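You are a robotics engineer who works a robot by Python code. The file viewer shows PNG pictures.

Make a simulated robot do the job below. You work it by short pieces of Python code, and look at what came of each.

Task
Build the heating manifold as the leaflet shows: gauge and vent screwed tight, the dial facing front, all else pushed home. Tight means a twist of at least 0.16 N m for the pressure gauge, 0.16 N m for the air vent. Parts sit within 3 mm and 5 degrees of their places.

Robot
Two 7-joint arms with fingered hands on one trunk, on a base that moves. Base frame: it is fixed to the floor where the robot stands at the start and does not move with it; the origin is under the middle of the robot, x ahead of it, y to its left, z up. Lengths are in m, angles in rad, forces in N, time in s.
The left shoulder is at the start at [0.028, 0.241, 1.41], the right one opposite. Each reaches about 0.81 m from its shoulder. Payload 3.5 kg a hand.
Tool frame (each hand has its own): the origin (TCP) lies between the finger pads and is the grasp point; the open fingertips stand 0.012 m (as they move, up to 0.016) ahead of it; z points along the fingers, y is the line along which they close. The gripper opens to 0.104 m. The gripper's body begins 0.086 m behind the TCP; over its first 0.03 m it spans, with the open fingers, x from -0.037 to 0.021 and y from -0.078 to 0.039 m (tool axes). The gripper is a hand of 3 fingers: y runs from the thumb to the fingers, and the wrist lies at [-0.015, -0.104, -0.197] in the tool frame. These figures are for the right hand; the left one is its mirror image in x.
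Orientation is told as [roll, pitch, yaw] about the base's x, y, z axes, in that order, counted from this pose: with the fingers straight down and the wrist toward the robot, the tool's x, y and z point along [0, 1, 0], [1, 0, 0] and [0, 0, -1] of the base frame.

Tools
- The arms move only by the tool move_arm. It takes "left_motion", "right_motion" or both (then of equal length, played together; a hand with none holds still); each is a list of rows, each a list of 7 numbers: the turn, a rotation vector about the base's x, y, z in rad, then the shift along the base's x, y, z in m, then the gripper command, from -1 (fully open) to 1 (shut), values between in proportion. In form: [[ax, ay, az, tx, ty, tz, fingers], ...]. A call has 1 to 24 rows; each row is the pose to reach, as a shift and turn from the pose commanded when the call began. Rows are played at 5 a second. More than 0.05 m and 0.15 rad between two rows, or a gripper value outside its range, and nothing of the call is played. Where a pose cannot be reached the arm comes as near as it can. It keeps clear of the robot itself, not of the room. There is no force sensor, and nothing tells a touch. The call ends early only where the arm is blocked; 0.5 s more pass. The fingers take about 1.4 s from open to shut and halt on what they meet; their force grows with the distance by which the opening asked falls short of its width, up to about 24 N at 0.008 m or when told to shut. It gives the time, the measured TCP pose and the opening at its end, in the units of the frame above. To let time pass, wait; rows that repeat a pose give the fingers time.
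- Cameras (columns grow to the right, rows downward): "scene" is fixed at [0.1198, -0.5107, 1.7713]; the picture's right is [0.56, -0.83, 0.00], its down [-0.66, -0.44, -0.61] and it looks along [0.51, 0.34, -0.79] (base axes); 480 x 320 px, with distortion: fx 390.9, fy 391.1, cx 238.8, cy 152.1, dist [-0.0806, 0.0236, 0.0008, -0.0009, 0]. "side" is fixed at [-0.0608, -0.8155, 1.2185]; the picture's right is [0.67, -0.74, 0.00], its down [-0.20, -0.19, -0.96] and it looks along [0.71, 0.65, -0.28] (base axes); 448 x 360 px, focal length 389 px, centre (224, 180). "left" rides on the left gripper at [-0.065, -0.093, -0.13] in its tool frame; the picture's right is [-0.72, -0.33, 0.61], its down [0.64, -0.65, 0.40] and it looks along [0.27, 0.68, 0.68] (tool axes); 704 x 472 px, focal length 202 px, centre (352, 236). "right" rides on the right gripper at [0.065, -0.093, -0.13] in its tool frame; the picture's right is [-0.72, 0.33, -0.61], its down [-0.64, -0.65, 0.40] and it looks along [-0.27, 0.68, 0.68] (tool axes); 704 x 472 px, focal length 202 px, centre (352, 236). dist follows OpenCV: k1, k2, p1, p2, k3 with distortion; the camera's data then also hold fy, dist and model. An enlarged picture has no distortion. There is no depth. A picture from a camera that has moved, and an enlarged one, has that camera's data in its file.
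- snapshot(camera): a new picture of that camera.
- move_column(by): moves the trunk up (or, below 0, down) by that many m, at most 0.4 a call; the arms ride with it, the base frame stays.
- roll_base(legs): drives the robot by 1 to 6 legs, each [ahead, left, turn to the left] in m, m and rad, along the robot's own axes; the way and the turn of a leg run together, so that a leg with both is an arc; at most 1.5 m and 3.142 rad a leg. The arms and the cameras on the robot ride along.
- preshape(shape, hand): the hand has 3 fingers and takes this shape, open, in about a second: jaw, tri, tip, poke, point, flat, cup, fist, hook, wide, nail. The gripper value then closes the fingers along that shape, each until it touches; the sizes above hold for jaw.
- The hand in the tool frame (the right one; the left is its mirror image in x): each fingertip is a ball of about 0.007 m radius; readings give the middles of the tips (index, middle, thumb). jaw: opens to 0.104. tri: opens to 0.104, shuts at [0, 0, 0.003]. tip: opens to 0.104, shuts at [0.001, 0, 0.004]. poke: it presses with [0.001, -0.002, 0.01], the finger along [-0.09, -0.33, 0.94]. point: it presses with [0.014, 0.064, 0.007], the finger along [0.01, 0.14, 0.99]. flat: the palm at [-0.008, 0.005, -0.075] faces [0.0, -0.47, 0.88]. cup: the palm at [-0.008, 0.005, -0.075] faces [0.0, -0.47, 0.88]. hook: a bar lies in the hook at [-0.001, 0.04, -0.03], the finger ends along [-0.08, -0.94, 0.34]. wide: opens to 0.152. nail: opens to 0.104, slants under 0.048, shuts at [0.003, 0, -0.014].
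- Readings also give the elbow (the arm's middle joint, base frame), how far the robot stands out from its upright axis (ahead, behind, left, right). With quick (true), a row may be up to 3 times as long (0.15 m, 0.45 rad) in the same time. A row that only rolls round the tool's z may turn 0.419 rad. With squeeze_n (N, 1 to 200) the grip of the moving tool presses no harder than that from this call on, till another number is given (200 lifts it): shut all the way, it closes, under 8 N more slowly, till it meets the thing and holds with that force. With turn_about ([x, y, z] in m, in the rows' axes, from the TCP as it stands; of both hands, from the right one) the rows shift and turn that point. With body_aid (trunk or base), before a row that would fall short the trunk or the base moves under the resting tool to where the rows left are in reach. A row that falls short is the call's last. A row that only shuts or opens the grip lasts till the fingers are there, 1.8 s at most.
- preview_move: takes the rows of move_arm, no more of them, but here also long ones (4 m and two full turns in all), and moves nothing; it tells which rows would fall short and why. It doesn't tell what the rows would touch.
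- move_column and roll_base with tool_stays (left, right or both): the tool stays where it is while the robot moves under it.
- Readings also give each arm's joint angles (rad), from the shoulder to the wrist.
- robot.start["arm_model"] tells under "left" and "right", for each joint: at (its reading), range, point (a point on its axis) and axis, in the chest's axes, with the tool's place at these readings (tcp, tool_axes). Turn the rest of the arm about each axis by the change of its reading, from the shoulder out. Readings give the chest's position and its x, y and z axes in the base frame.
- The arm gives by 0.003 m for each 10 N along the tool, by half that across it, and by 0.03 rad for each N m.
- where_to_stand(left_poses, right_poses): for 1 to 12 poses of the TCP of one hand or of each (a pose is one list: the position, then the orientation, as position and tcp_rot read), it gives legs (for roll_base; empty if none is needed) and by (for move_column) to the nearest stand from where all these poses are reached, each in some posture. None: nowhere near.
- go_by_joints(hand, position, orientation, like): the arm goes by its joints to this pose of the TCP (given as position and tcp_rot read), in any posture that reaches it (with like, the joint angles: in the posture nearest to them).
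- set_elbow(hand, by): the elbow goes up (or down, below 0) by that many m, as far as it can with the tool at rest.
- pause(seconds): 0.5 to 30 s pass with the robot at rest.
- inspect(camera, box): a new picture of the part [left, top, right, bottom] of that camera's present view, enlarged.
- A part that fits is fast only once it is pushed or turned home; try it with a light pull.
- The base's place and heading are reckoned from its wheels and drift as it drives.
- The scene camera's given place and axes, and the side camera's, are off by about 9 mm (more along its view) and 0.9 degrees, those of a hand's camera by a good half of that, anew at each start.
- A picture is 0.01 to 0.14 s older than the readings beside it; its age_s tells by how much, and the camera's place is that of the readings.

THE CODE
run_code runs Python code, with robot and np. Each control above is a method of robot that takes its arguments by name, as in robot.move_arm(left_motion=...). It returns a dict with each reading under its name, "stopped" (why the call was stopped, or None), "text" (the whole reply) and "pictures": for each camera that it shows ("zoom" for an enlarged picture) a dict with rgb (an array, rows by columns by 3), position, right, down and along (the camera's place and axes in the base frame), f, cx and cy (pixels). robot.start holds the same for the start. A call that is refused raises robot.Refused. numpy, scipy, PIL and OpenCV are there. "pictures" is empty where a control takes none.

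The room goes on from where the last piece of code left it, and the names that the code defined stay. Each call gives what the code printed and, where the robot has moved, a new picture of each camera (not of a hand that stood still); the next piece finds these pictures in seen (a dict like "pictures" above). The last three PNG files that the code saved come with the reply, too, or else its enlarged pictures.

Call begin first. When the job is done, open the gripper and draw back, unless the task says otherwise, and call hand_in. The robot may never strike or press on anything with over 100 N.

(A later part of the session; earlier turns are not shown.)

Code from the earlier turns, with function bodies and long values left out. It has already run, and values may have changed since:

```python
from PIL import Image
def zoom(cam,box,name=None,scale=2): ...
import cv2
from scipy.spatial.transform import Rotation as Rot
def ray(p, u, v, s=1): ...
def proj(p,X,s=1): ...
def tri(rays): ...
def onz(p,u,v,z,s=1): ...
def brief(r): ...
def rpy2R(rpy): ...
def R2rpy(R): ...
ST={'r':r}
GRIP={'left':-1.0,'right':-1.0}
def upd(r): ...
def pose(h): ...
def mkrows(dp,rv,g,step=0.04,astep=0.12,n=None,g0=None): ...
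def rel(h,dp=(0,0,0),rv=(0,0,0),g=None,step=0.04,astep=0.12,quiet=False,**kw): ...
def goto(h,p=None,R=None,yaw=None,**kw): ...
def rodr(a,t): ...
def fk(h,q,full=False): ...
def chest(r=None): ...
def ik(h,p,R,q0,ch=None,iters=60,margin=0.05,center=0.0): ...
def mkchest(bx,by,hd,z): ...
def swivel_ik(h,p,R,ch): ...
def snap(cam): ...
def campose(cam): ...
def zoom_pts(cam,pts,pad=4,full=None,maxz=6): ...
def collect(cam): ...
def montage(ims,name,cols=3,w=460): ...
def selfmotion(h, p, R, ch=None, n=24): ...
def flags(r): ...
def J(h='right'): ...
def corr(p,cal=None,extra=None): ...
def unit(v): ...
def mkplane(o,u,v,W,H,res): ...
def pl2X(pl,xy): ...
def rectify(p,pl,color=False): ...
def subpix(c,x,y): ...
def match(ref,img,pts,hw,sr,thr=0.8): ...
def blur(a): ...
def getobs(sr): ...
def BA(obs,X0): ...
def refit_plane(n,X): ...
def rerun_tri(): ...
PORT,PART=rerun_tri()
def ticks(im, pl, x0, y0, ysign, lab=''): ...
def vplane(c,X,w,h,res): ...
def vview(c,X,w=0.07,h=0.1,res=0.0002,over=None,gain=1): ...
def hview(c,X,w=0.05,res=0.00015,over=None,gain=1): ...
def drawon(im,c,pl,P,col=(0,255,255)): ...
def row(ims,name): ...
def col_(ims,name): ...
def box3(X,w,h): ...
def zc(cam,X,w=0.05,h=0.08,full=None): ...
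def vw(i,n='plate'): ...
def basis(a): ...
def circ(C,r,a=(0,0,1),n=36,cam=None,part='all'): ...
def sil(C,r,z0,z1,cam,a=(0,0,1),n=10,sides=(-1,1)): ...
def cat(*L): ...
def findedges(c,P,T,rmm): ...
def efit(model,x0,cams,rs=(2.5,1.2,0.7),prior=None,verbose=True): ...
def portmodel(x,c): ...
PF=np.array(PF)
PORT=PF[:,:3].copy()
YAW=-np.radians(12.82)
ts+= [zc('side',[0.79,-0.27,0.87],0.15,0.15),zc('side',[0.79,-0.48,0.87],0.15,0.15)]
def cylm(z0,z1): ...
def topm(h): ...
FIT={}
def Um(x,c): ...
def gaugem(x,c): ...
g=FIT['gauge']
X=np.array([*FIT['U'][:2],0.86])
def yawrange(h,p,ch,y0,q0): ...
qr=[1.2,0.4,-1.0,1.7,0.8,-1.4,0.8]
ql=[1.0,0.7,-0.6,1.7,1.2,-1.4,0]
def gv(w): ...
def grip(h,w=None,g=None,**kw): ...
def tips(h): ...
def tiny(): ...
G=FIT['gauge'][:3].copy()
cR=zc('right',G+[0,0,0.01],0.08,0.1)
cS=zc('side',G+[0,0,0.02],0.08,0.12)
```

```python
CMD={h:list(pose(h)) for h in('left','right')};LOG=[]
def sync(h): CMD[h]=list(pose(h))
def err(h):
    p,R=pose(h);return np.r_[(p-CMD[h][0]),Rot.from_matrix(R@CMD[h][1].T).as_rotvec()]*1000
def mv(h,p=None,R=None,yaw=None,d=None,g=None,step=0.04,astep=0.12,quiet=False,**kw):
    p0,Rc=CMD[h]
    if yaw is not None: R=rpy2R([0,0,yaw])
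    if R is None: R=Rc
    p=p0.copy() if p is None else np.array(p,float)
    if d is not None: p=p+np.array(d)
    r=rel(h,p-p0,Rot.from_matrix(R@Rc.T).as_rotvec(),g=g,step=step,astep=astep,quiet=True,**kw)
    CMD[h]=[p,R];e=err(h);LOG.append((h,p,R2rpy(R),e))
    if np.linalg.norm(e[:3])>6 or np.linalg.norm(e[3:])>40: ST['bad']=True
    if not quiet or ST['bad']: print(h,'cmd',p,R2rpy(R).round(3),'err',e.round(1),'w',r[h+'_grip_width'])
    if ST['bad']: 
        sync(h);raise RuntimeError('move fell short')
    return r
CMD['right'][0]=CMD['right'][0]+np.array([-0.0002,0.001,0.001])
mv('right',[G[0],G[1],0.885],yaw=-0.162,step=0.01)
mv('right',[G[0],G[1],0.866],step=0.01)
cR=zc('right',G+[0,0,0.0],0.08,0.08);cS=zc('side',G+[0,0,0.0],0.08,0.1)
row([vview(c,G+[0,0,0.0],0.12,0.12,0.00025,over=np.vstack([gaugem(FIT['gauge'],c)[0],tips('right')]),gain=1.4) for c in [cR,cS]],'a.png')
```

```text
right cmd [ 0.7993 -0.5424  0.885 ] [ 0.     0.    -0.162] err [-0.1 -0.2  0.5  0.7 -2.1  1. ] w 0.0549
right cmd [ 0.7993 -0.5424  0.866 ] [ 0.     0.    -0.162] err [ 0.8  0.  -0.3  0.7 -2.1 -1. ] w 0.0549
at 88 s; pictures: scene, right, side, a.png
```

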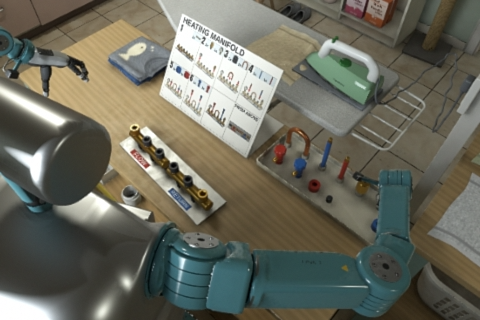

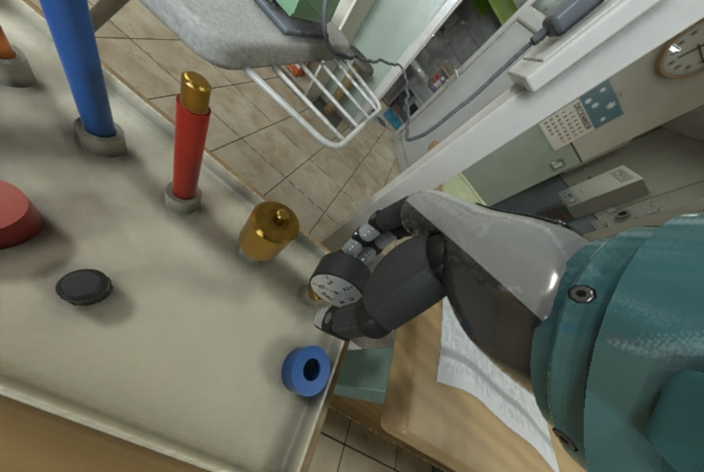

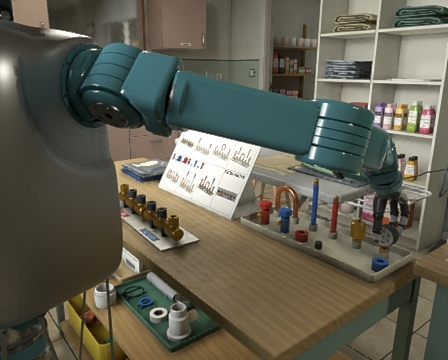

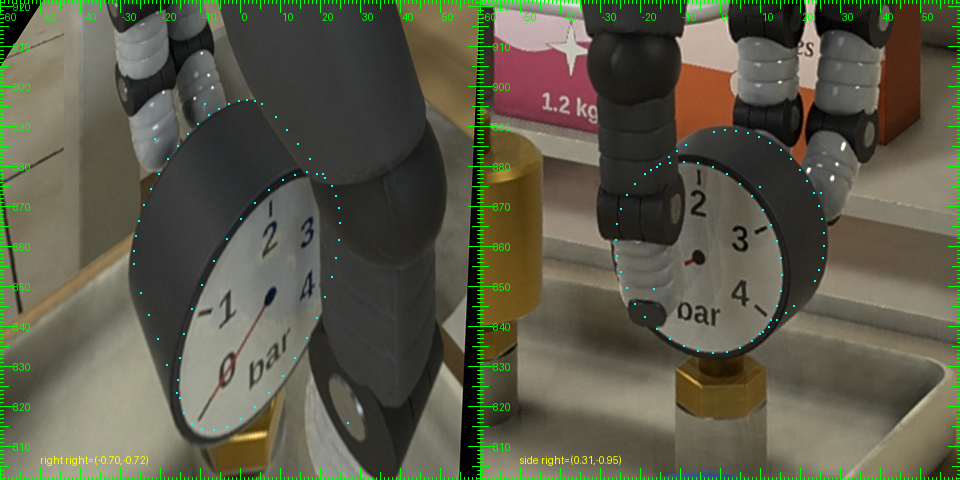

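```python
grip('right',0.032,squeeze_n=15)
grip('right',g=1.0,squeeze_n=15)
mv('right',d=[0,0,0.012],step=0.004)
mv('right',d=[0,0,0.04],step=0.008)
print(ST['r']['right_fingertips'])
X=G+[0,0,0.04]
cR=zc('right',X,0.06,0.1);cS=zc('side',X,0.08,0.11)
g2=FIT['gauge'].copy();g2[2]+=0.052
row([vview(c,X,0.10,0.12,0.0002,over=np.vstack([gaugem(g2,c)[0],tips('right')]),gain=1.4) for c in [cR,cS]],'a.png')
```

```text
right grip 0.0319 [[0.0065, 0.0216, 0.0039], [-0.0111, 0.0237, 0.0044], [0.0002, -0.0215, 0.0015]] [0.8001, -0.5423, 0.8661] [0.001, -0.002, -0.163] [] None
right grip 0.0205 [[0.0065, 0.0154, 0.0037], [-0.0112, 0.0174, 0.0044], [0.0004, -0.0186, 0.003]] [0.8001, -0.5423, 0.866] [0.001, -0.002, -0.161] [] None
right cmd [ 0.7993 -0.5424  0.878 ] [ 0.     0.    -0.162] err [-0.2  1.5  0.1  0.7 -2.1  1. ] w 0.0178
right cmd [ 0.7993 -0.5424  0.918 ] [ 0.     0.    -0.162] err [ 1.5 -0.5 -0.6  0.7 -2.1  1. ] w 0.0178
[[0.0057, 0.0144, 0.0039], [-0.0112, 0.0163, 0.0035], [0.0004, -0.0186, 0.003]]
at 93 s; pictures: scene, right, side, a.png
```

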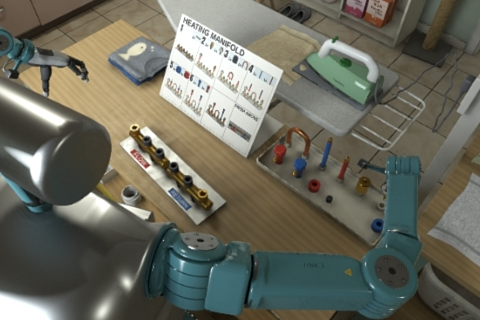

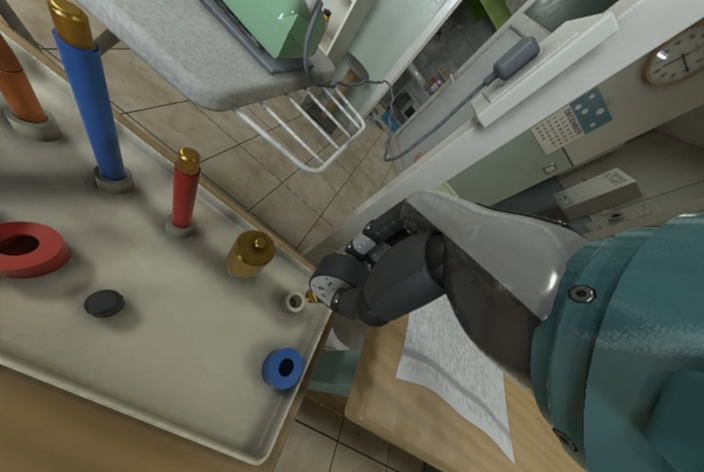

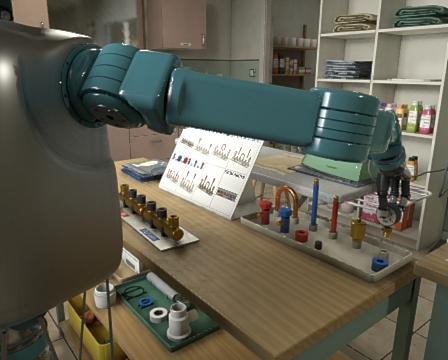

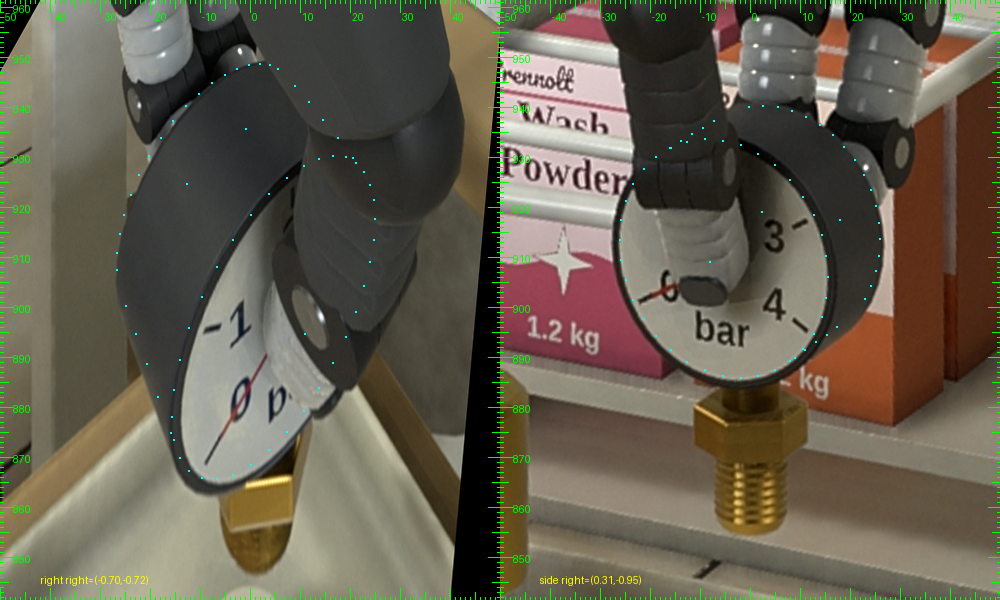

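```python
sync('left')
mv('left',[0.54,0.39,0.96],yaw=-0.8,g=0.6);mv('left',[0.54,0.39,0.89],step=0.02);J('left')
mv('right',d=[0,0,0.11],step=0.025)
mv('right',[0.68,-0.25,1.03],yaw=0.3);J()
mv('right',[0.61,0.10,1.01],yaw=1.0);J()
mv('right',[*PORT[0][:2],0.96],yaw=1.1,step=0.025);J()
for a in (0.7,-0.8):
    print(robot.preview_move(right_motion=[[0,0,a*i/8,0,0,-0.025,1] for i in range(9)])['text'])
```

```text
left cmd [0.54 0.39 0.96] [ 0.   0.  -0.8] err [-0.4  1.2  0.9  2.9  5.6 -2. ] w 0.033
left cmd [0.54 0.39 0.89] [ 0.   0.  -0.8] err [-1.4  2.1  0.2  5.   4.9  1. ] w 0.0218
[0.915, 0.819, -0.517, 1.178, 1.499, -1.405, -1.077] [0.2162, 0.3811, 1.0639] [0.1689, -0.1075, 1.2029]
right cmd [ 0.7993 -0.5424  1.028 ] [ 0.     0.    -0.162] err [ 0.2  1.6 -0.4  0.7 -2.1  1. ] w 0.0178
right cmd [ 0.68 -0.25  1.03] [0.  0.  0.3] err [ 2.1  1.  -1.7  0.5 -5.1 -4. ] w 0.0176
[1.257, 1.133, -0.958, 2.143, 1.004, -1.447, 0.915] [0.4731, -0.5424, 1.152] [0.1687, -0.1078, 1.2034]
right cmd [0.61 0.1  1.01] [0. 0. 1.] err [-0.7  2.1  2.6  2.3 -3.8  5. ] w 0.0176
[1.426, 0.159, -1.197, 1.553, 0.923, -1.34, 0.583] [0.546, -0.263, 1.1293] [0.1685, -0.1089, 1.2049]
right cmd [0.5987 0.2064 0.96  ] [0.  0.  1.1] err [-0.5  0.7 -0.5 -2.2  0.  -4. ] w 0.0176
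[1.506, -0.178, -1.415, 1.016, 1.047, -1.035, 0.443] [0.5105, -0.1696, 1.147] [0.1682, -0.1072, 1.2046]
every row is in reach
right fingertips at the last pose, as now bent (base frame): [[0.59, 0.221, 0.931], [0.606, 0.226, 0.931], [0.603, 0.19, 0.932]]
every row is in reach
right fingertips at the last pose, as now bent (base frame): [[0.612, 0.218, 0.931], [0.618, 0.202, 0.931], [0.582, 0.202, 0.932]]
at 103 s; pictures: scene, right, left, side
```

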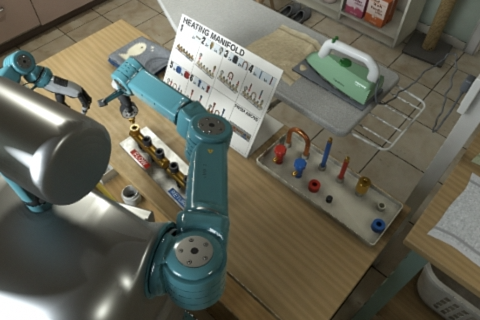

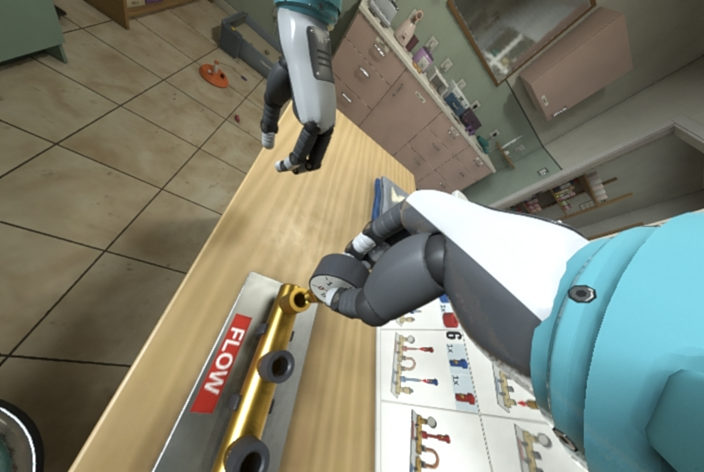

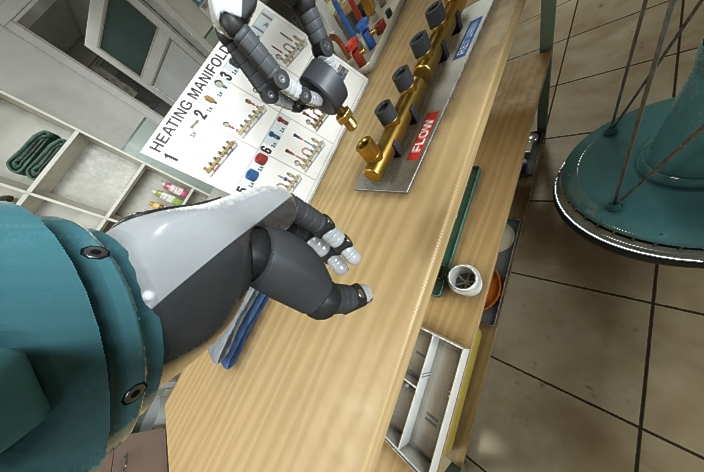

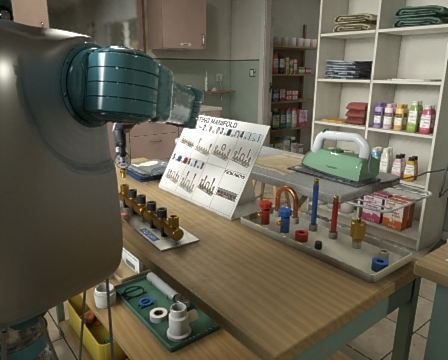

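```python
mv('right',[*PORT[0][:2],0.941],yaw=1.75,step=0.01);J()
def shifted(c,dx,dy):
    q=dict(c);q['position']=c['position']+c['right']*dx+c['down']*dy;return q
def anchor(c,model,rs=(2,1,0.6),verbose=True):
    # shift the camera across its line of sight so that a known fixed model fits
    P0=model(c)[0].mean(0);a=unit(P0-c['position']);e1=unit(np.cross(a,[0,0,1.]));e2=np.cross(a,e1)
    def m(x,cc):
        P,T=model(cc);return P+e1*x[0]+e2*x[1],T
    x=efit(m,[0,0],[c],rs=rs,prior=[.003,.003],verbose=False)
    q=dict(c);q['position']=c['position']-e1*x[0]-e2*x[1]
    if verbose: print(c['cam'],'anchor mm',(x*1000).round(2))
    return q
def pmod(k): return lambda c: portmodel(np.r_[PORT[k],0.0134],c)
X=PORT[0]+[0,0,0.02]
cs=[anchor(zc(n,X,0.05,0.10),pmod(0)) for n in ['left','side','right']]
row([vview(c,X,0.07,0.11,0.00016,over=pmod(0)(c)[0],gain=1.2) for c in cs],'a.png')
```

```text
right cmd [0.5987 0.2064 0.941 ] [0.   0.   1.75] err [-0.5  0.8  1.   2.2  4.5  3. ] w 0.0176
[1.508, -0.368, -1.307, 0.408, 1.656, -1.058, -0.82] [0.4717, -0.1247, 1.1599] [0.1685, -0.1085, 1.2056]
left anchor mm [0.84 0.37]
side anchor mm [-0.08 -0.11]
right anchor mm [1.4  0.54]
at 105 s; pictures: scene, right, side, a.png
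```

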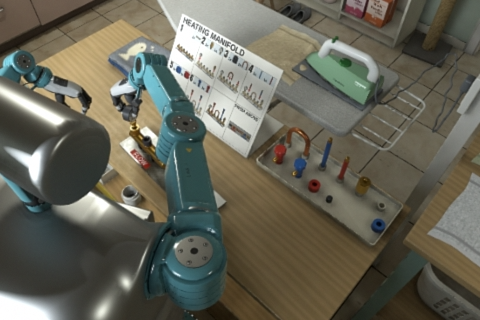

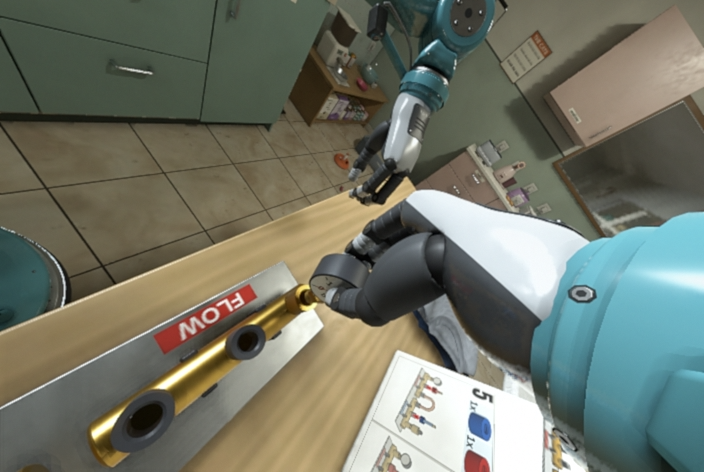

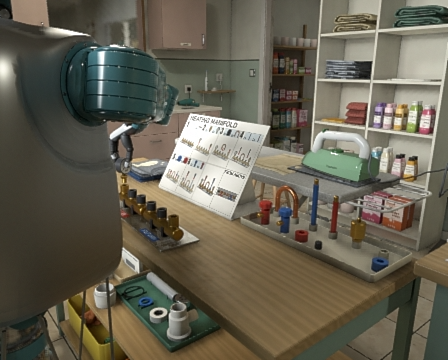

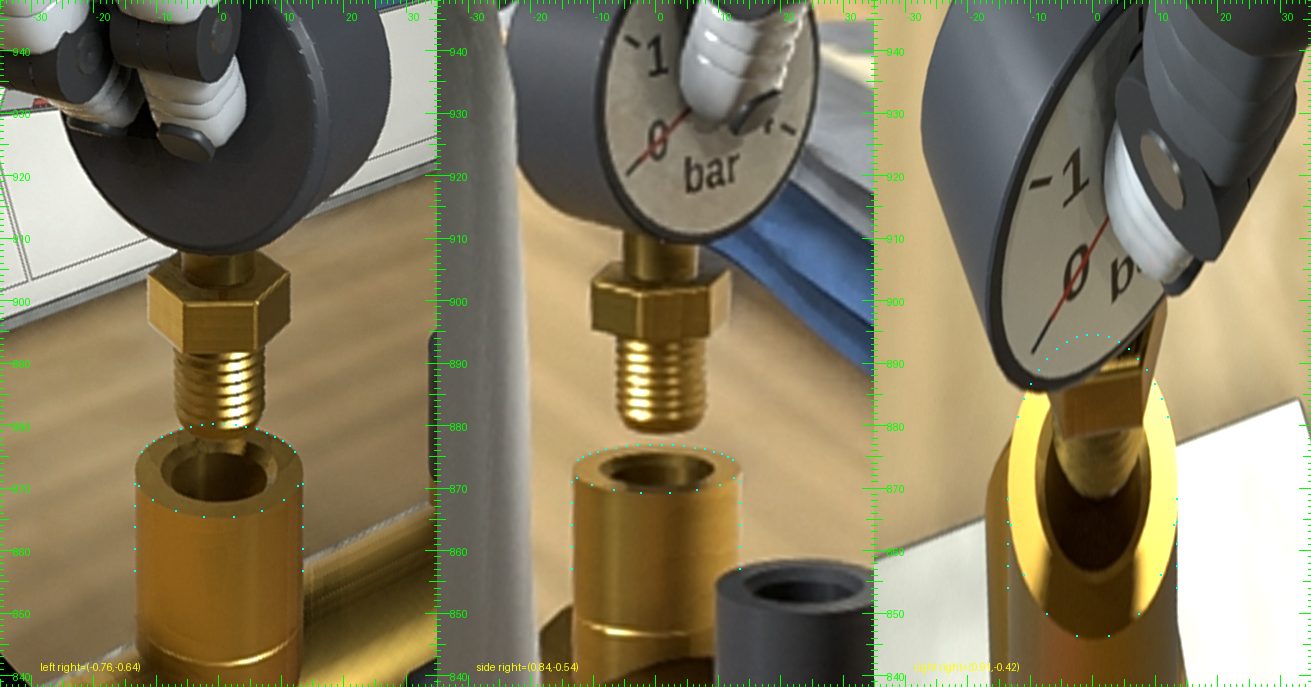

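```python
XG=PORT[0]+[0,0,0.02]
def look(n,k,X,w=0.05,h=0.07,res=0.00016,verbose=False,gain=1.2):
    c=anchor(zc(n,X,w*0.7,h),pmod(k),verbose=verbose);return c,vview(c,X,w,h,res,gain=gain)
ims=[]
mv('right',d=[-0.0004,0.0003,-0.007],step=0.003)
for i in range(5):
    ims.append(look('left',0,XG-[0,0,0.005],0.04,0.06)[1]);print(ST['r']['right_fingertips'])
    if i<4: mv('right',d=[0,0,-0.0015],step=0.0008)
row(ims,'a.png')
```

```text
right cmd [0.5983 0.2067 0.934 ] [0.   0.   1.75] err [-0.2  0.4 -0.9  1.3  4.3 -1. ] w 0.0176
[[0.0057, 0.0144, 0.0039], [-0.0112, 0.0163, 0.0035], [0.0004, -0.0186, 0.003]]
right cmd [0.5983 0.2067 0.9325] [0.   0.   1.75] err [ 1.7  0.5  0.3  1.3  4.3 -1. ] w 0.0176
[[0.0057, 0.0144, 0.0039], [-0.0112, 0.0163, 0.0035], [0.0004, -0.0186, 0.003]]
right cmd [0.5983 0.2067 0.931 ] [0.   0.   1.75] err [-0.9  1.7  0.2  1.3  4.3 -1. ] w 0.0176
[[0.0057, 0.0144, 0.0039], [-0.0112, 0.0163, 0.0035], [0.0004, -0.0186, 0.003]]
right cmd [0.5983 0.2067 0.9295] [0.   0.   1.75] err [-0.8  1.   1.1  0.3  4.1 -1. ] w 0.0176
[[0.0057, 0.0144, 0.0039], [-0.0112, 0.0163, 0.0035], [0.0004, -0.0186, 0.003]]
right cmd [0.5983 0.2067 0.928 ] [0.   0.   1.75] err [ 0.2  1.7 -0.4  1.3  4.3 -1. ] w 0.0176
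[[0.0057, 0.0144, 0.0039], [-0.0112, 0.0163, 0.0035], [0.0004, -0.0186, 0.003]]
at 108 s; pictures: scene, right, side, a.png
```

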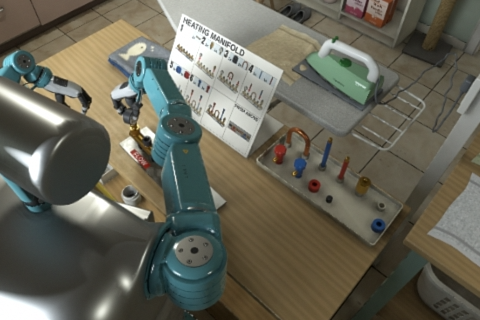

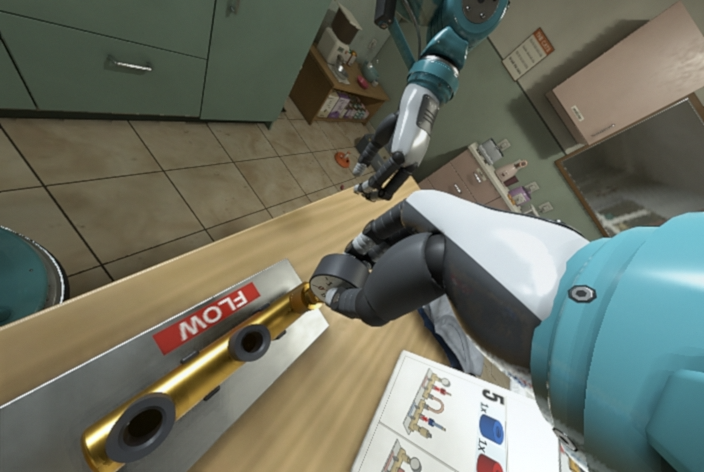

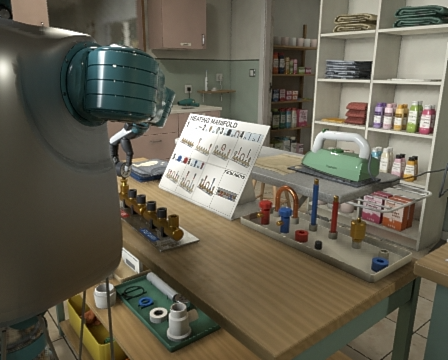

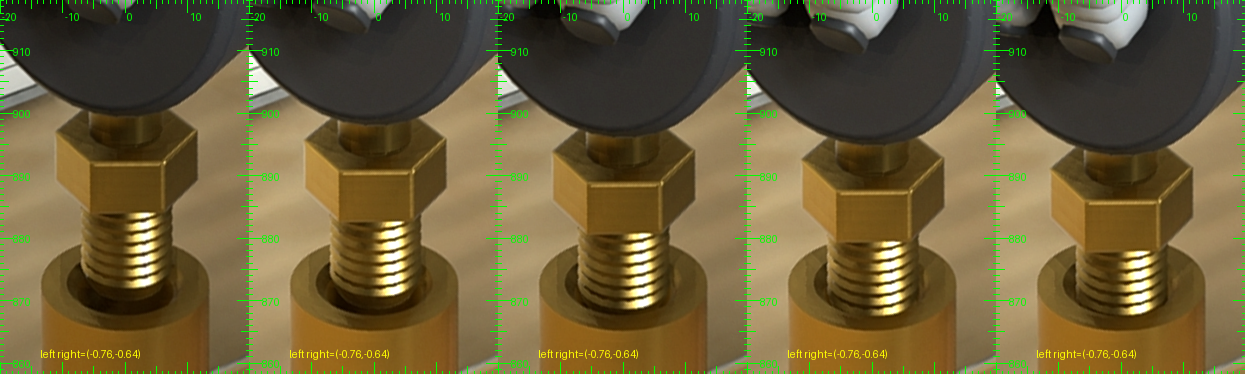

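```python
def vraw(c,X,w,h,res=0.00016):
    return cv2.cvtColor(rectify(c,vplane(c,X,w,h,res),True),cv2.COLOR_RGB2GRAY)
def track(T,I,res=0.00016):
    c=cv2.matchTemplate(I,T,cv2.TM_CCOEFF_NORMED);_,m,_,(a,b)=cv2.minMaxLoc(c)
    if 0<a<c.shape[1]-1 and 0<b<c.shape[0]-1: a,b=subpix(c,a,b)
    return np.array([(a-(c.shape[1]-1)/2)*res*1000,-(b-(c.shape[0]-1)/2)*res*1000,m])
Xh=PORT[0]+[0,0,0.015]
c,im=look('left',0,XG-[0,0,0.005],0.04,0.06);T=vraw(c,Xh,0.028,0.016);ims=[im];z0=CMD['right'][0][2]
for i in range(4):
    mv('right',d=[0,0,-0.0015],step=0.0008,quiet=True)
    c,im=look('left',0,XG-[0,0,0.005],0.04,0.06);ims.append(im);t=track(T,vraw(c,Xh,0.04,0.04));dz=(CMD['right'][0][2]-z0)*1000
    print(round(dz,1),t,err('right').round(1),ST['r']['right_fingertips'])
    if t[1]-dz>0.9: break
row(ims,'a.png')
```

```text
-1.5 [ 0.0304 -2.0636  0.9912] [-0.3  1.9 -0.4  1.3  4.3 -2. ] [[0.0057, 0.0144, 0.0039], [-0.0112, 0.0163, 0.0035], [0.0004, -0.0186, 0.003]]
-3.0 [ 0.0544 -4.7768  0.9565] [ 0.4 -0.4 -2.   1.3  4.3 -1. ] [[0.0057, 0.0144, 0.0039], [-0.0112, 0.0163, 0.0035], [0.0004, -0.0186, 0.003]]
-4.5 [ 0.0346 -4.7768  0.9566] [ 0.7 -0.3 -0.7  1.3  4.3 -1. ] [[0.0057, 0.0144, 0.0039], [-0.0112, 0.0164, 0.0033], [0.0013, -0.0182, 0.0029]]
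-6.0 [ 0.0389 -4.7986  0.9552] [ 0.5 -0.5  0.6  3.2  4.6 -2. ] [[0.0057, 0.0144, 0.0039], [-0.0112, 0.0164, 0.0033], [0.0003, -0.0175, 0.0029]]
at 111 s; pictures: scene, right, side, a.png
```

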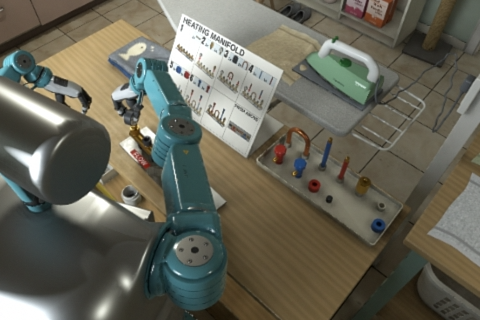

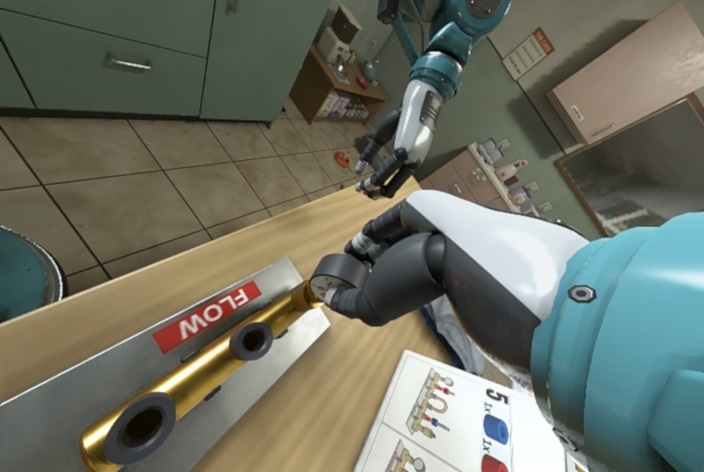

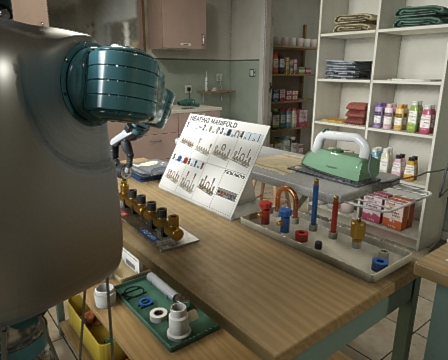

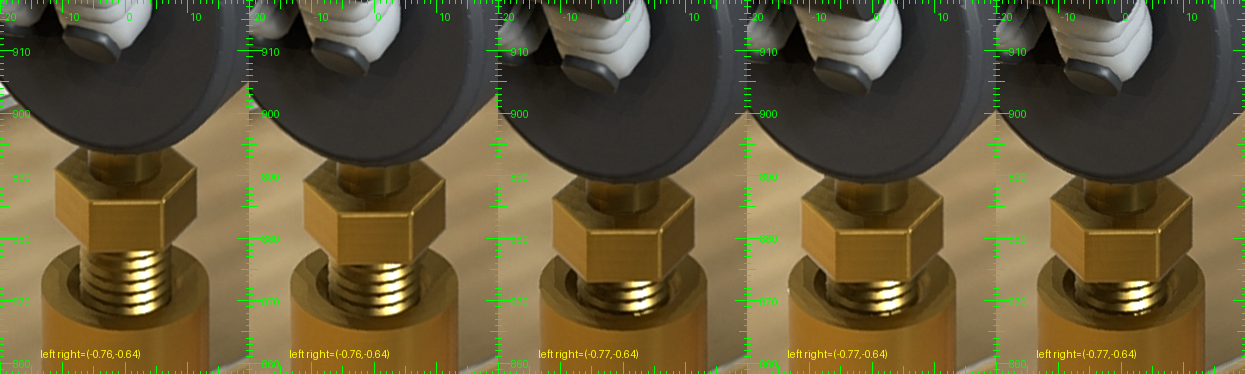

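```python
ims=[look('left',0,XG-[0,0,0.005],0.04,0.06)[1]]
for y in [1.4,1.05,0.70,0.35]:
    mv('right',yaw=y,astep=0.07)
    print(ST['r']['right_fingertips'],ST['r']['right_joint angles'])
    ims.append(look('left',0,XG-[0,0,0.005],0.04,0.06)[1])
row(ims,'a.png')
```

```text
right cmd [0.5983 0.2067 0.922 ] [0.  0.  1.4] err [-0.3  1.4  1.   1.6 -2.3 -1. ] w 0.0182
[[0.0057, 0.0144, 0.0039], [-0.0112, 0.0164, 0.0033], [0.0003, -0.0175, 0.0029]] [1.503, -0.202, -1.538, 0.826, 1.428, -0.848, -0.08]
right cmd [0.5983 0.2067 0.922 ] [0.   0.   1.05] err [ 0.2  1.4  0.9  7.9 -2.3 -6. ] w 0.0182
[[0.0057, 0.0144, 0.0039], [-0.0112, 0.0164, 0.0033], [0.0003, -0.0175, 0.0029]] [1.548, -0.188, -1.644, 0.983, 1.126, -0.876, 0.586]
right cmd [0.5983 0.2067 0.922 ] [0.  0.  0.7] err [ 0.9  0.5  1.   3.8 -4.6 -7. ] w 0.0184
[[0.0057, 0.0144, 0.0039], [-0.0112, 0.0164, 0.0033], [0.0012, -0.0186, 0.0033]] [1.531, -0.253, -1.634, 0.99, 0.892, -1.073, 1.035]
right cmd [0.5983 0.2067 0.922 ] [0.   0.   0.35] err [ 0.6  0.6  0.8  8.6 -3.2  2. ] w 0.0194
[[0.0047, 0.0156, 0.0037], [-0.0108, 0.0155, 0.0038], [-0.0003, -0.0171, 0.0031]] [1.518, -0.377, -1.63, 0.857, 0.806, -1.258, 1.333]
at 117 s; pictures: scene, right, side, a.png
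```

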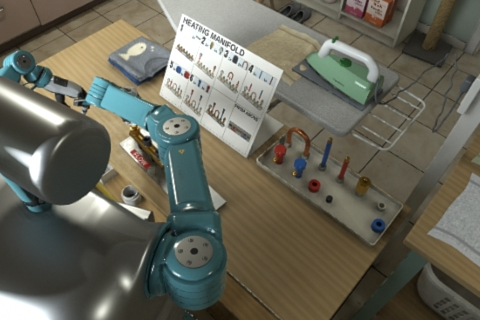

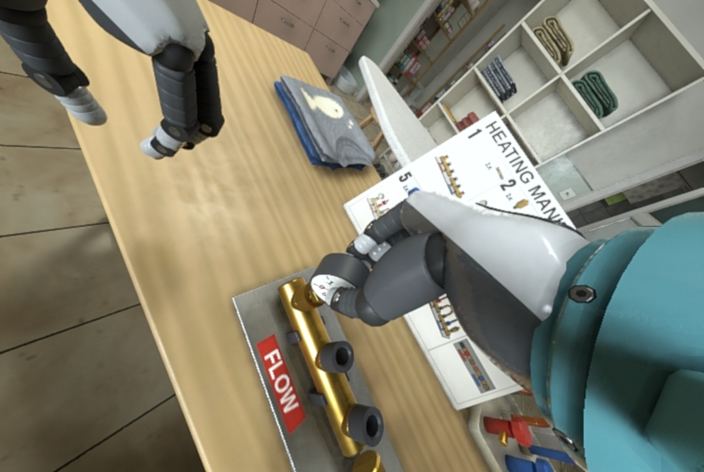

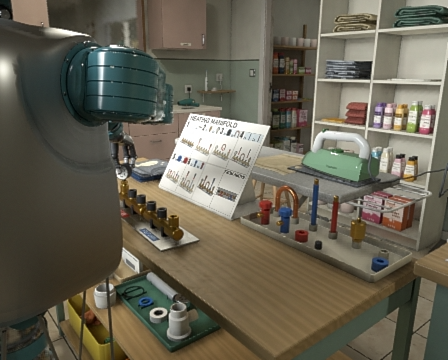

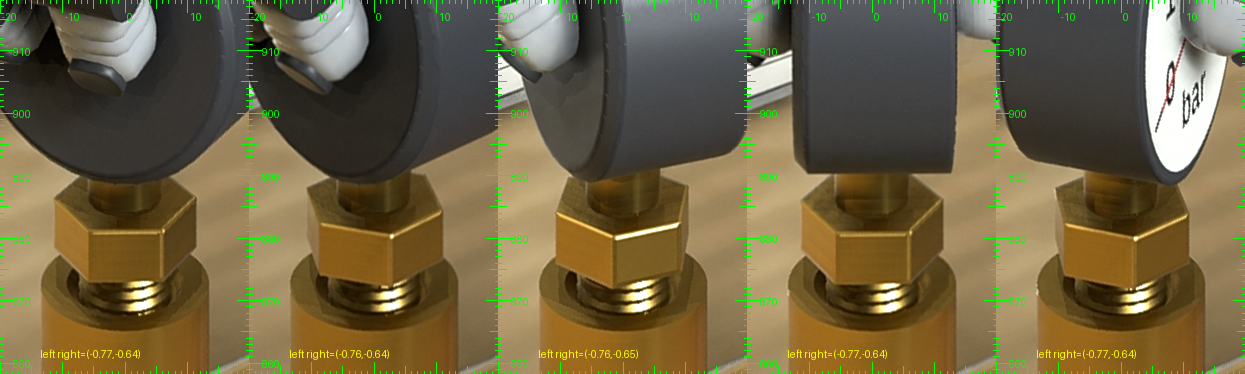

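```python
mv('right',d=[0,0,0.001])
grip('right',0.034);grip('right',0.05)
mv('right',yaw=0.6,d=[0,0,0.06],step=0.015)
mv('right',[0.62,0.02,1.01],yaw=0.9);J()
def gaugem2(x,c):
    # x: centre(3), yaw, tilt x, tilt y ; fixed sizes
    Rm=Rot.from_rotvec([x[4],x[5],0]).as_matrix();a=Rm@np.array([-np.cos(x[3]),-np.sin(x[3]),0]);C=x[:3]
    front=(c['position']-C)@a>0
    L=[sil(C,0.025,-0.008,0.009,c,a,n=7)]
    if front: L+=[circ(C+a*0.0115,0.0233,a,n=48)]
    return cat(*L)
X=PORT[0]+[0,0,0.04]
cs=[anchor(zc(n,X,0.05,0.11),pmod(0)) for n in ['left','side','right','scene']]
gg=efit(gaugem2,[*PORT[0][:2],0.9185,0.4,0,0],cs,prior=[.002,.002,.01,.3,1e-4,1e-4])
row([vview(c,X,0.07,0.11,0.0002,over=gaugem2(gg,c)[0],gain=1.2) for c in cs],'a.png')
```

```text
right cmd [0.5983 0.2067 0.923 ] [0.   0.   0.35] err [ 0.5  0.6 -0.1  7.7 -3.6  4. ] w 0.0194
right grip 0.0345 [[0.0051, 0.024, 0.0039], [-0.0114, 0.024, 0.0039], [0.0005, -0.0248, 0.0033]] [0.5976, 0.2073, 0.9237] [0.004, -0.004, 0.354] [] None
right grip 0.0491 [[0.0062, 0.0315, 0.0035], [-0.011, 0.0316, 0.0037], [0.0005, -0.0332, 0.0032]] [0.5979, 0.2073, 0.9238] [0.004, -0.004, 0.354] [] None
right cmd [0.5983 0.2067 0.983 ] [0.  0.  0.6] err [ 0.2  1.4 -0.6  6.4 -0.5 -5. ] w 0.0491
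right cmd [0.62 0.02 1.01] [0.  0.  0.9] err [-0.1  1.4 -1.7  3.8 -1.7  0. ] w 0.0491
[1.634, 0.463, -1.471, 1.822, 1.065, -1.189, 0.833] [0.562, -0.3514, 1.1884] [0.1692, -0.1064, 1.2029]
left anchor mm [0.87 0.27]
side anchor mm [-0.08 -0.1 ]
right anchor mm [-0.74  0.82]
scene anchor mm [-0.21 -0.19]
fit [ 0.5981  0.2062  0.918   0.3461  0.     -0.    ] n 247 / 248 med mm 0.11 inl 0.96
at 123 s; pictures: scene, right, side, a.png
```

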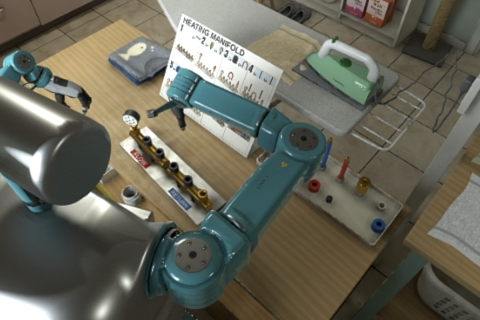

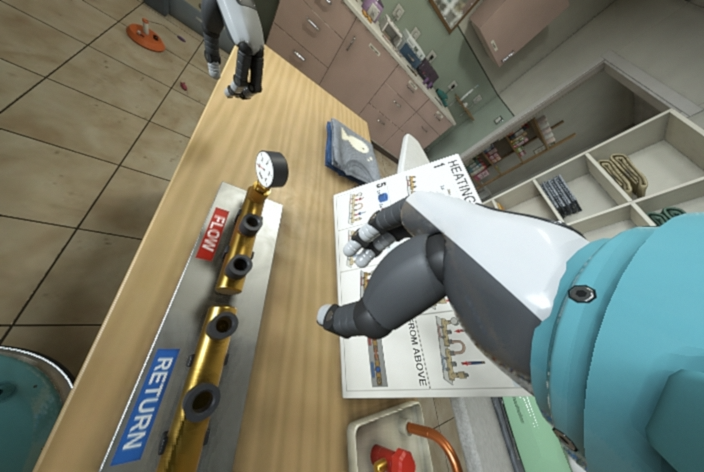

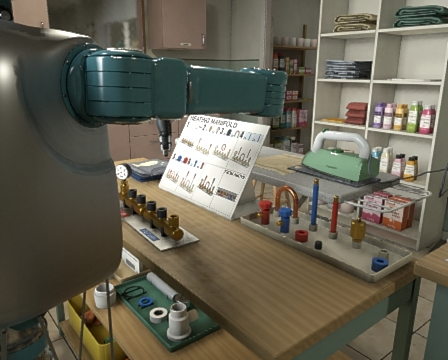

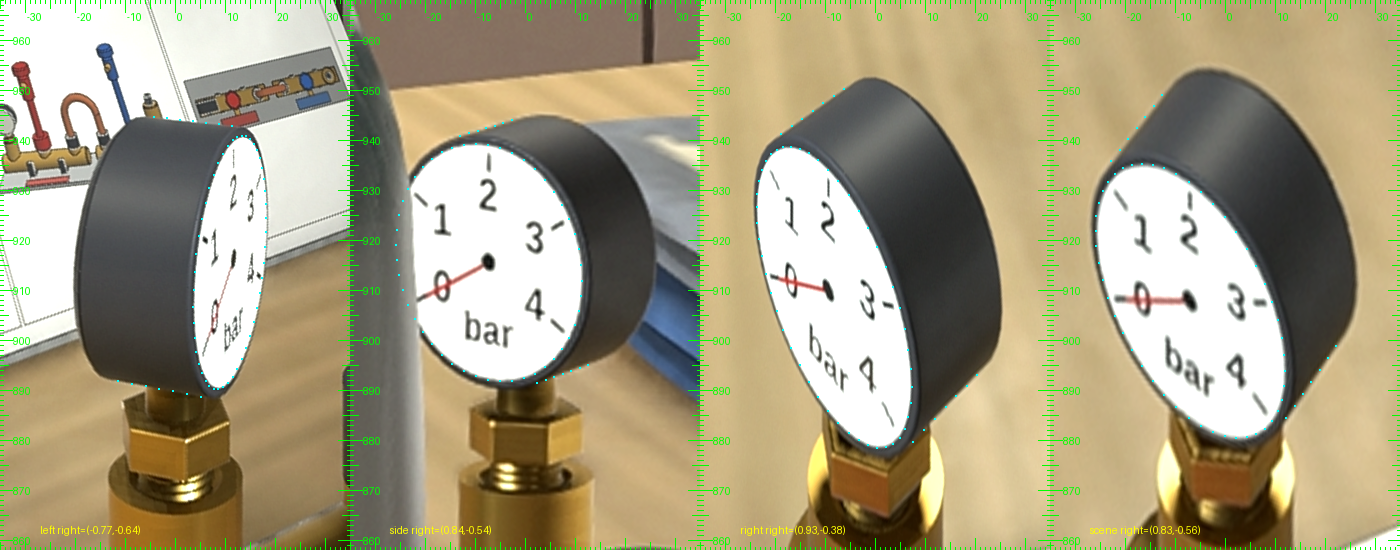

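```python
mv('right',[0.60,-0.20,1.0],yaw=1.0);J()
mv('left',d=[0,0,0.10],g=gv(0.05),step=0.025)
mv('left',[*PORT[0][:2],0.985],yaw=0.346);J('left')
for a in (1.5,-2.1):
    print(robot.preview_move(left_motion=[[0,0,a*i/14,0,0,-0.063,0] for i in range(15)])['text'])
```

```text
right cmd [ 0.6 -0.2  1. ] [0. 0. 1.] err [-0.7  2.6 -1.   2.8 -3.   1. ] w 0.0491
[1.541, 1.243, -1.412, 2.271, 1.304, -0.998, 0.391] [0.4606, -0.5581, 1.1858] [0.1691, -0.1073, 1.2034]
left cmd [0.54 0.39 0.99] [ 0.   0.  -0.8] err [-1.2  1.3  0.8  5.   4.9  2. ] w 0.0492
left cmd [0.5987 0.2064 0.985 ] [0.    0.    0.346] err [-1.4  2.3  1.4  2.6 -1.2  0. ] w 0.0492
[1.045, 0.543, -0.77, 1.908, 0.562, -1.716, 0.862] [0.2881, 0.3281, 1.0554] [0.1687, -0.1075, 1.2039]
every row is in reach
left fingertips at the last pose, as now bent (base frame): [[0.595, 0.24, 0.919], [0.579, 0.236, 0.919], [0.607, 0.176, 0.92]]
every row is in reach
left fingertips at the last pose, as now bent (base frame): [[0.586, 0.177, 0.919], [0.603, 0.174, 0.919], [0.604, 0.24, 0.92]]
at 128 s; pictures: scene, right, left, side
```

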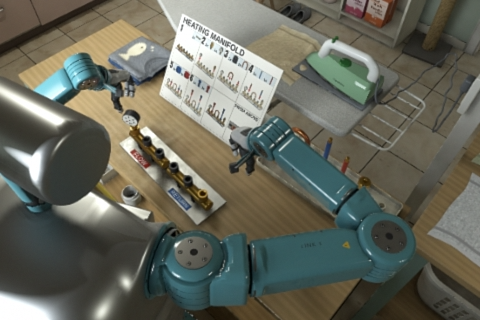

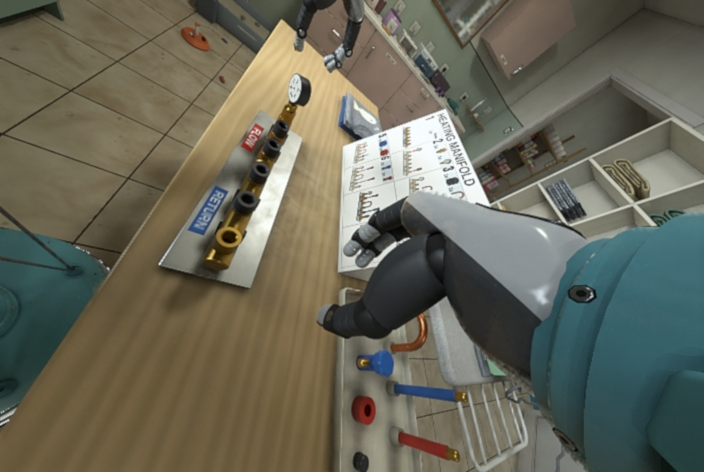

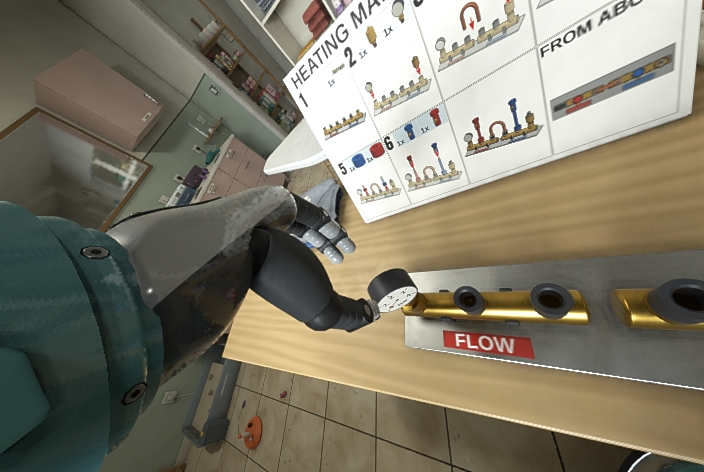

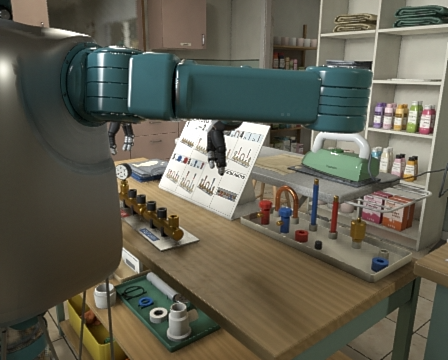

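```python
def debias(h,n=8):
    E=np.array([l[3] for l in LOG if l[0]==h][-n:]);b=E.mean(0)
    CMD[h][0]=CMD[h][0]+b[:3]/1000;print(h,'bias',b.round(1))
    for i,l in enumerate(LOG):
        if l[0]==h: LOG[i]=(l[0],l[1],l[2],l[3]-np.r_[b[:3],0,0,0])
debias('left');debias('right',14)
def gmeas(yaw,z,cams=('side','scene','right'),show=None):
    X=PORT[0]+[0,0,0.035]
    cs=[anchor(zc(n,X,0.05,0.10),pmod(0),verbose=False) for n in cams]
    g=efit(gaugem2,[*PORT[0][:2],z,yaw,0,0],cs,prior=[.0005,.0005,.01,.3,1e-4,1e-4])
    im=row([vview(c,X,0.064,0.10,0.0002,over=gaugem2(g,c)[0],gain=1.2) for c in cs],show)
    return g,im
P1=np.array([*PORT[0][:2],0.0])
mv('left',P1+[0,0,0.95],step=0.015);mv('left',P1+[0,0,0.922],step=0.01)
grip('left',0.032,squeeze_n=15);grip('left',g=1.0,squeeze_n=15)
ims=[look('side',0,XG-[0,0,0.005],0.04,0.06)[1]]
for y in [-0.224,-0.9,-1.6]:
    mv('left',yaw=y,d=[0,0,-0.0003],astep=0.08)
    print(ST['r']['left_fingertips'],ST['r']['left_joint angles'])
    ims.append(look('side',0,XG-[0,0,0.005],0.04,0.06)[1])
row(ims,'a.png')
```

```text
left bias [-1.1  1.7  0.8  3.9  3.5  0.3]
right bias [ 0.2  1.  -0.1  3.7  0.3 -1.4]
left cmd [0.5987 0.2064 0.95  ] [0.    0.    0.346] err [ 0.3 -1.2 -1.8  1.9  0.7  0. ] w 0.0492
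left cmd [0.5987 0.2064 0.922 ] [0.    0.    0.346] err [-0.8  0.4  0.2  2.6 -1.2  0. ] w 0.0492
left grip 0.033 [[-0.0062, 0.0227, 0.0038], [0.0111, 0.0227, 0.0044], [-0.0001, -0.0239, 0.003]] [0.5978, 0.2066, 0.9225] [0.002, -0.002, 0.346] [] None
left grip 0.0218 [[-0.0054, 0.0165, 0.0038], [0.0105, 0.0167, 0.004], [-0.0012, -0.0175, 0.0017]] [0.5983, 0.2065, 0.9222] [0.002, -0.002, 0.346] [] None
left cmd [0.5987 0.2064 0.9217] [ 0.     0.    -0.224] err [1.3 0.5 0.7 5.3 0.9 4. ] w 0.0208
[[-0.0051, 0.0164, 0.0026], [0.0116, 0.0164, 0.004], [-0.0012, -0.0175, 0.0017]] [0.958, 0.67, -0.815, 1.778, 0.864, -1.264, 0.278]
left cmd [0.5987 0.2064 0.9214] [ 0.   0.  -0.9] err [1.  0.  0.9 3.6 0.3 2. ] w 0.0204
[[-0.0051, 0.0164, 0.0026], [0.0105, 0.0169, 0.0043], [0.0008, -0.0162, 0.0027]] [1.059, 0.627, -0.81, 1.47, 1.389, -1.295, -0.634]
left cmd [0.5987 0.2064 0.9211] [ 0.   0.  -1.6] err [ 1.6  0.1  1.   4.  -1.1 -0. ] w 0.0204
[[-0.0051, 0.0164, 0.0026], [0.011, 0.0162, 0.0044], [0.0, -0.0167, 0.0033]] [1.251, 0.41, -0.869, 0.969, 1.587, -1.669, -1.457]
at 140 s; pictures: scene, left, side, a.png
```

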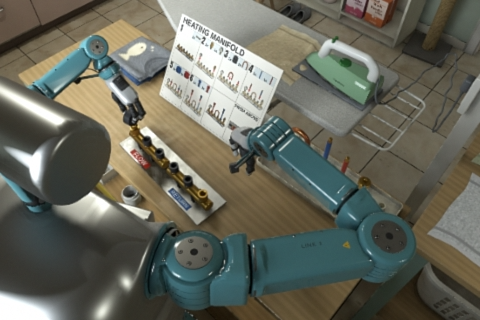

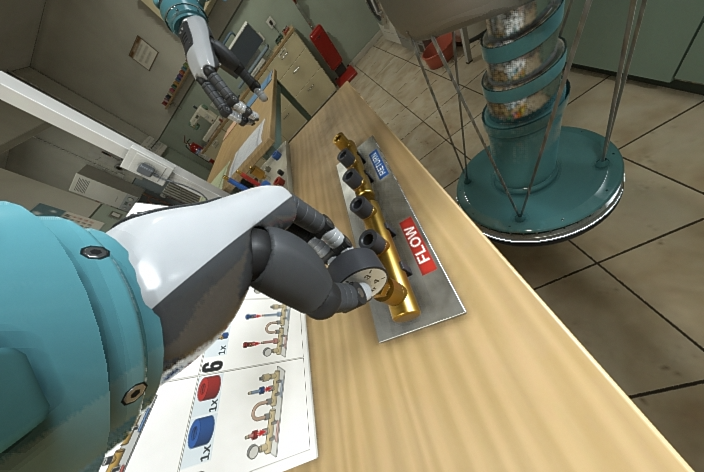

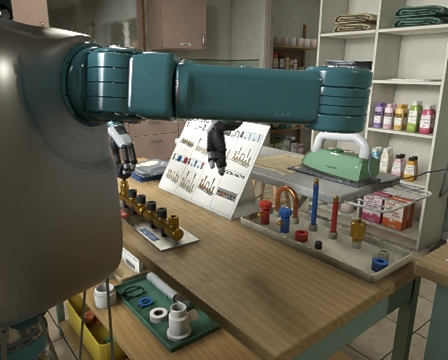

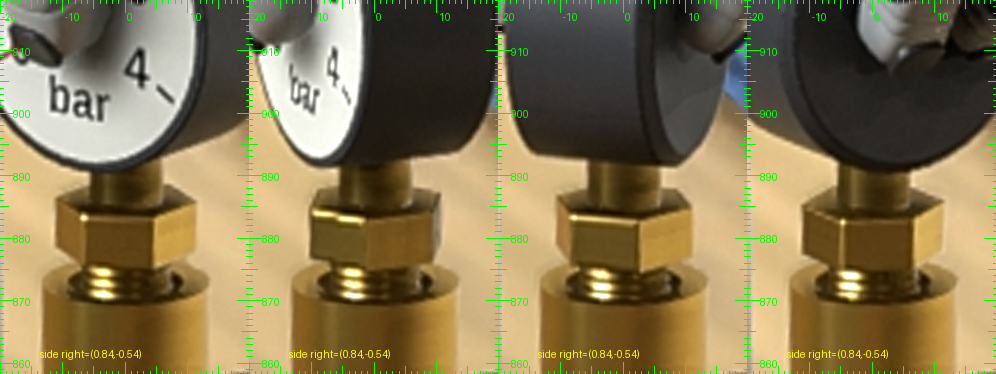

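```python
grip('left',0.05)
mv('left',P1+[0,0,0.965],step=0.015)
g,im=gmeas(-1.6,0.917,cams=('side','scene','left'),show='a.png')
```

```text
left grip 0.0489 [[-0.0056, 0.0315, 0.0031], [0.012, 0.0314, 0.0039], [-0.0007, -0.0327, 0.0029]] [0.6003, 0.2066, 0.922] [0.003, 0.003, -1.599] [] None
left cmd [0.5987 0.2064 0.965 ] [ 0.   0.  -1.6] err [ 1.   0.   0.4  3.9 -3.1  1. ] w 0.049
fit [ 0.5988  0.207   0.9177 -1.5561 -0.     -0.    ] n 78 / 90 med mm 0.10 inl 0.87
at 142 s; pictures: scene, left, side, a.png
```

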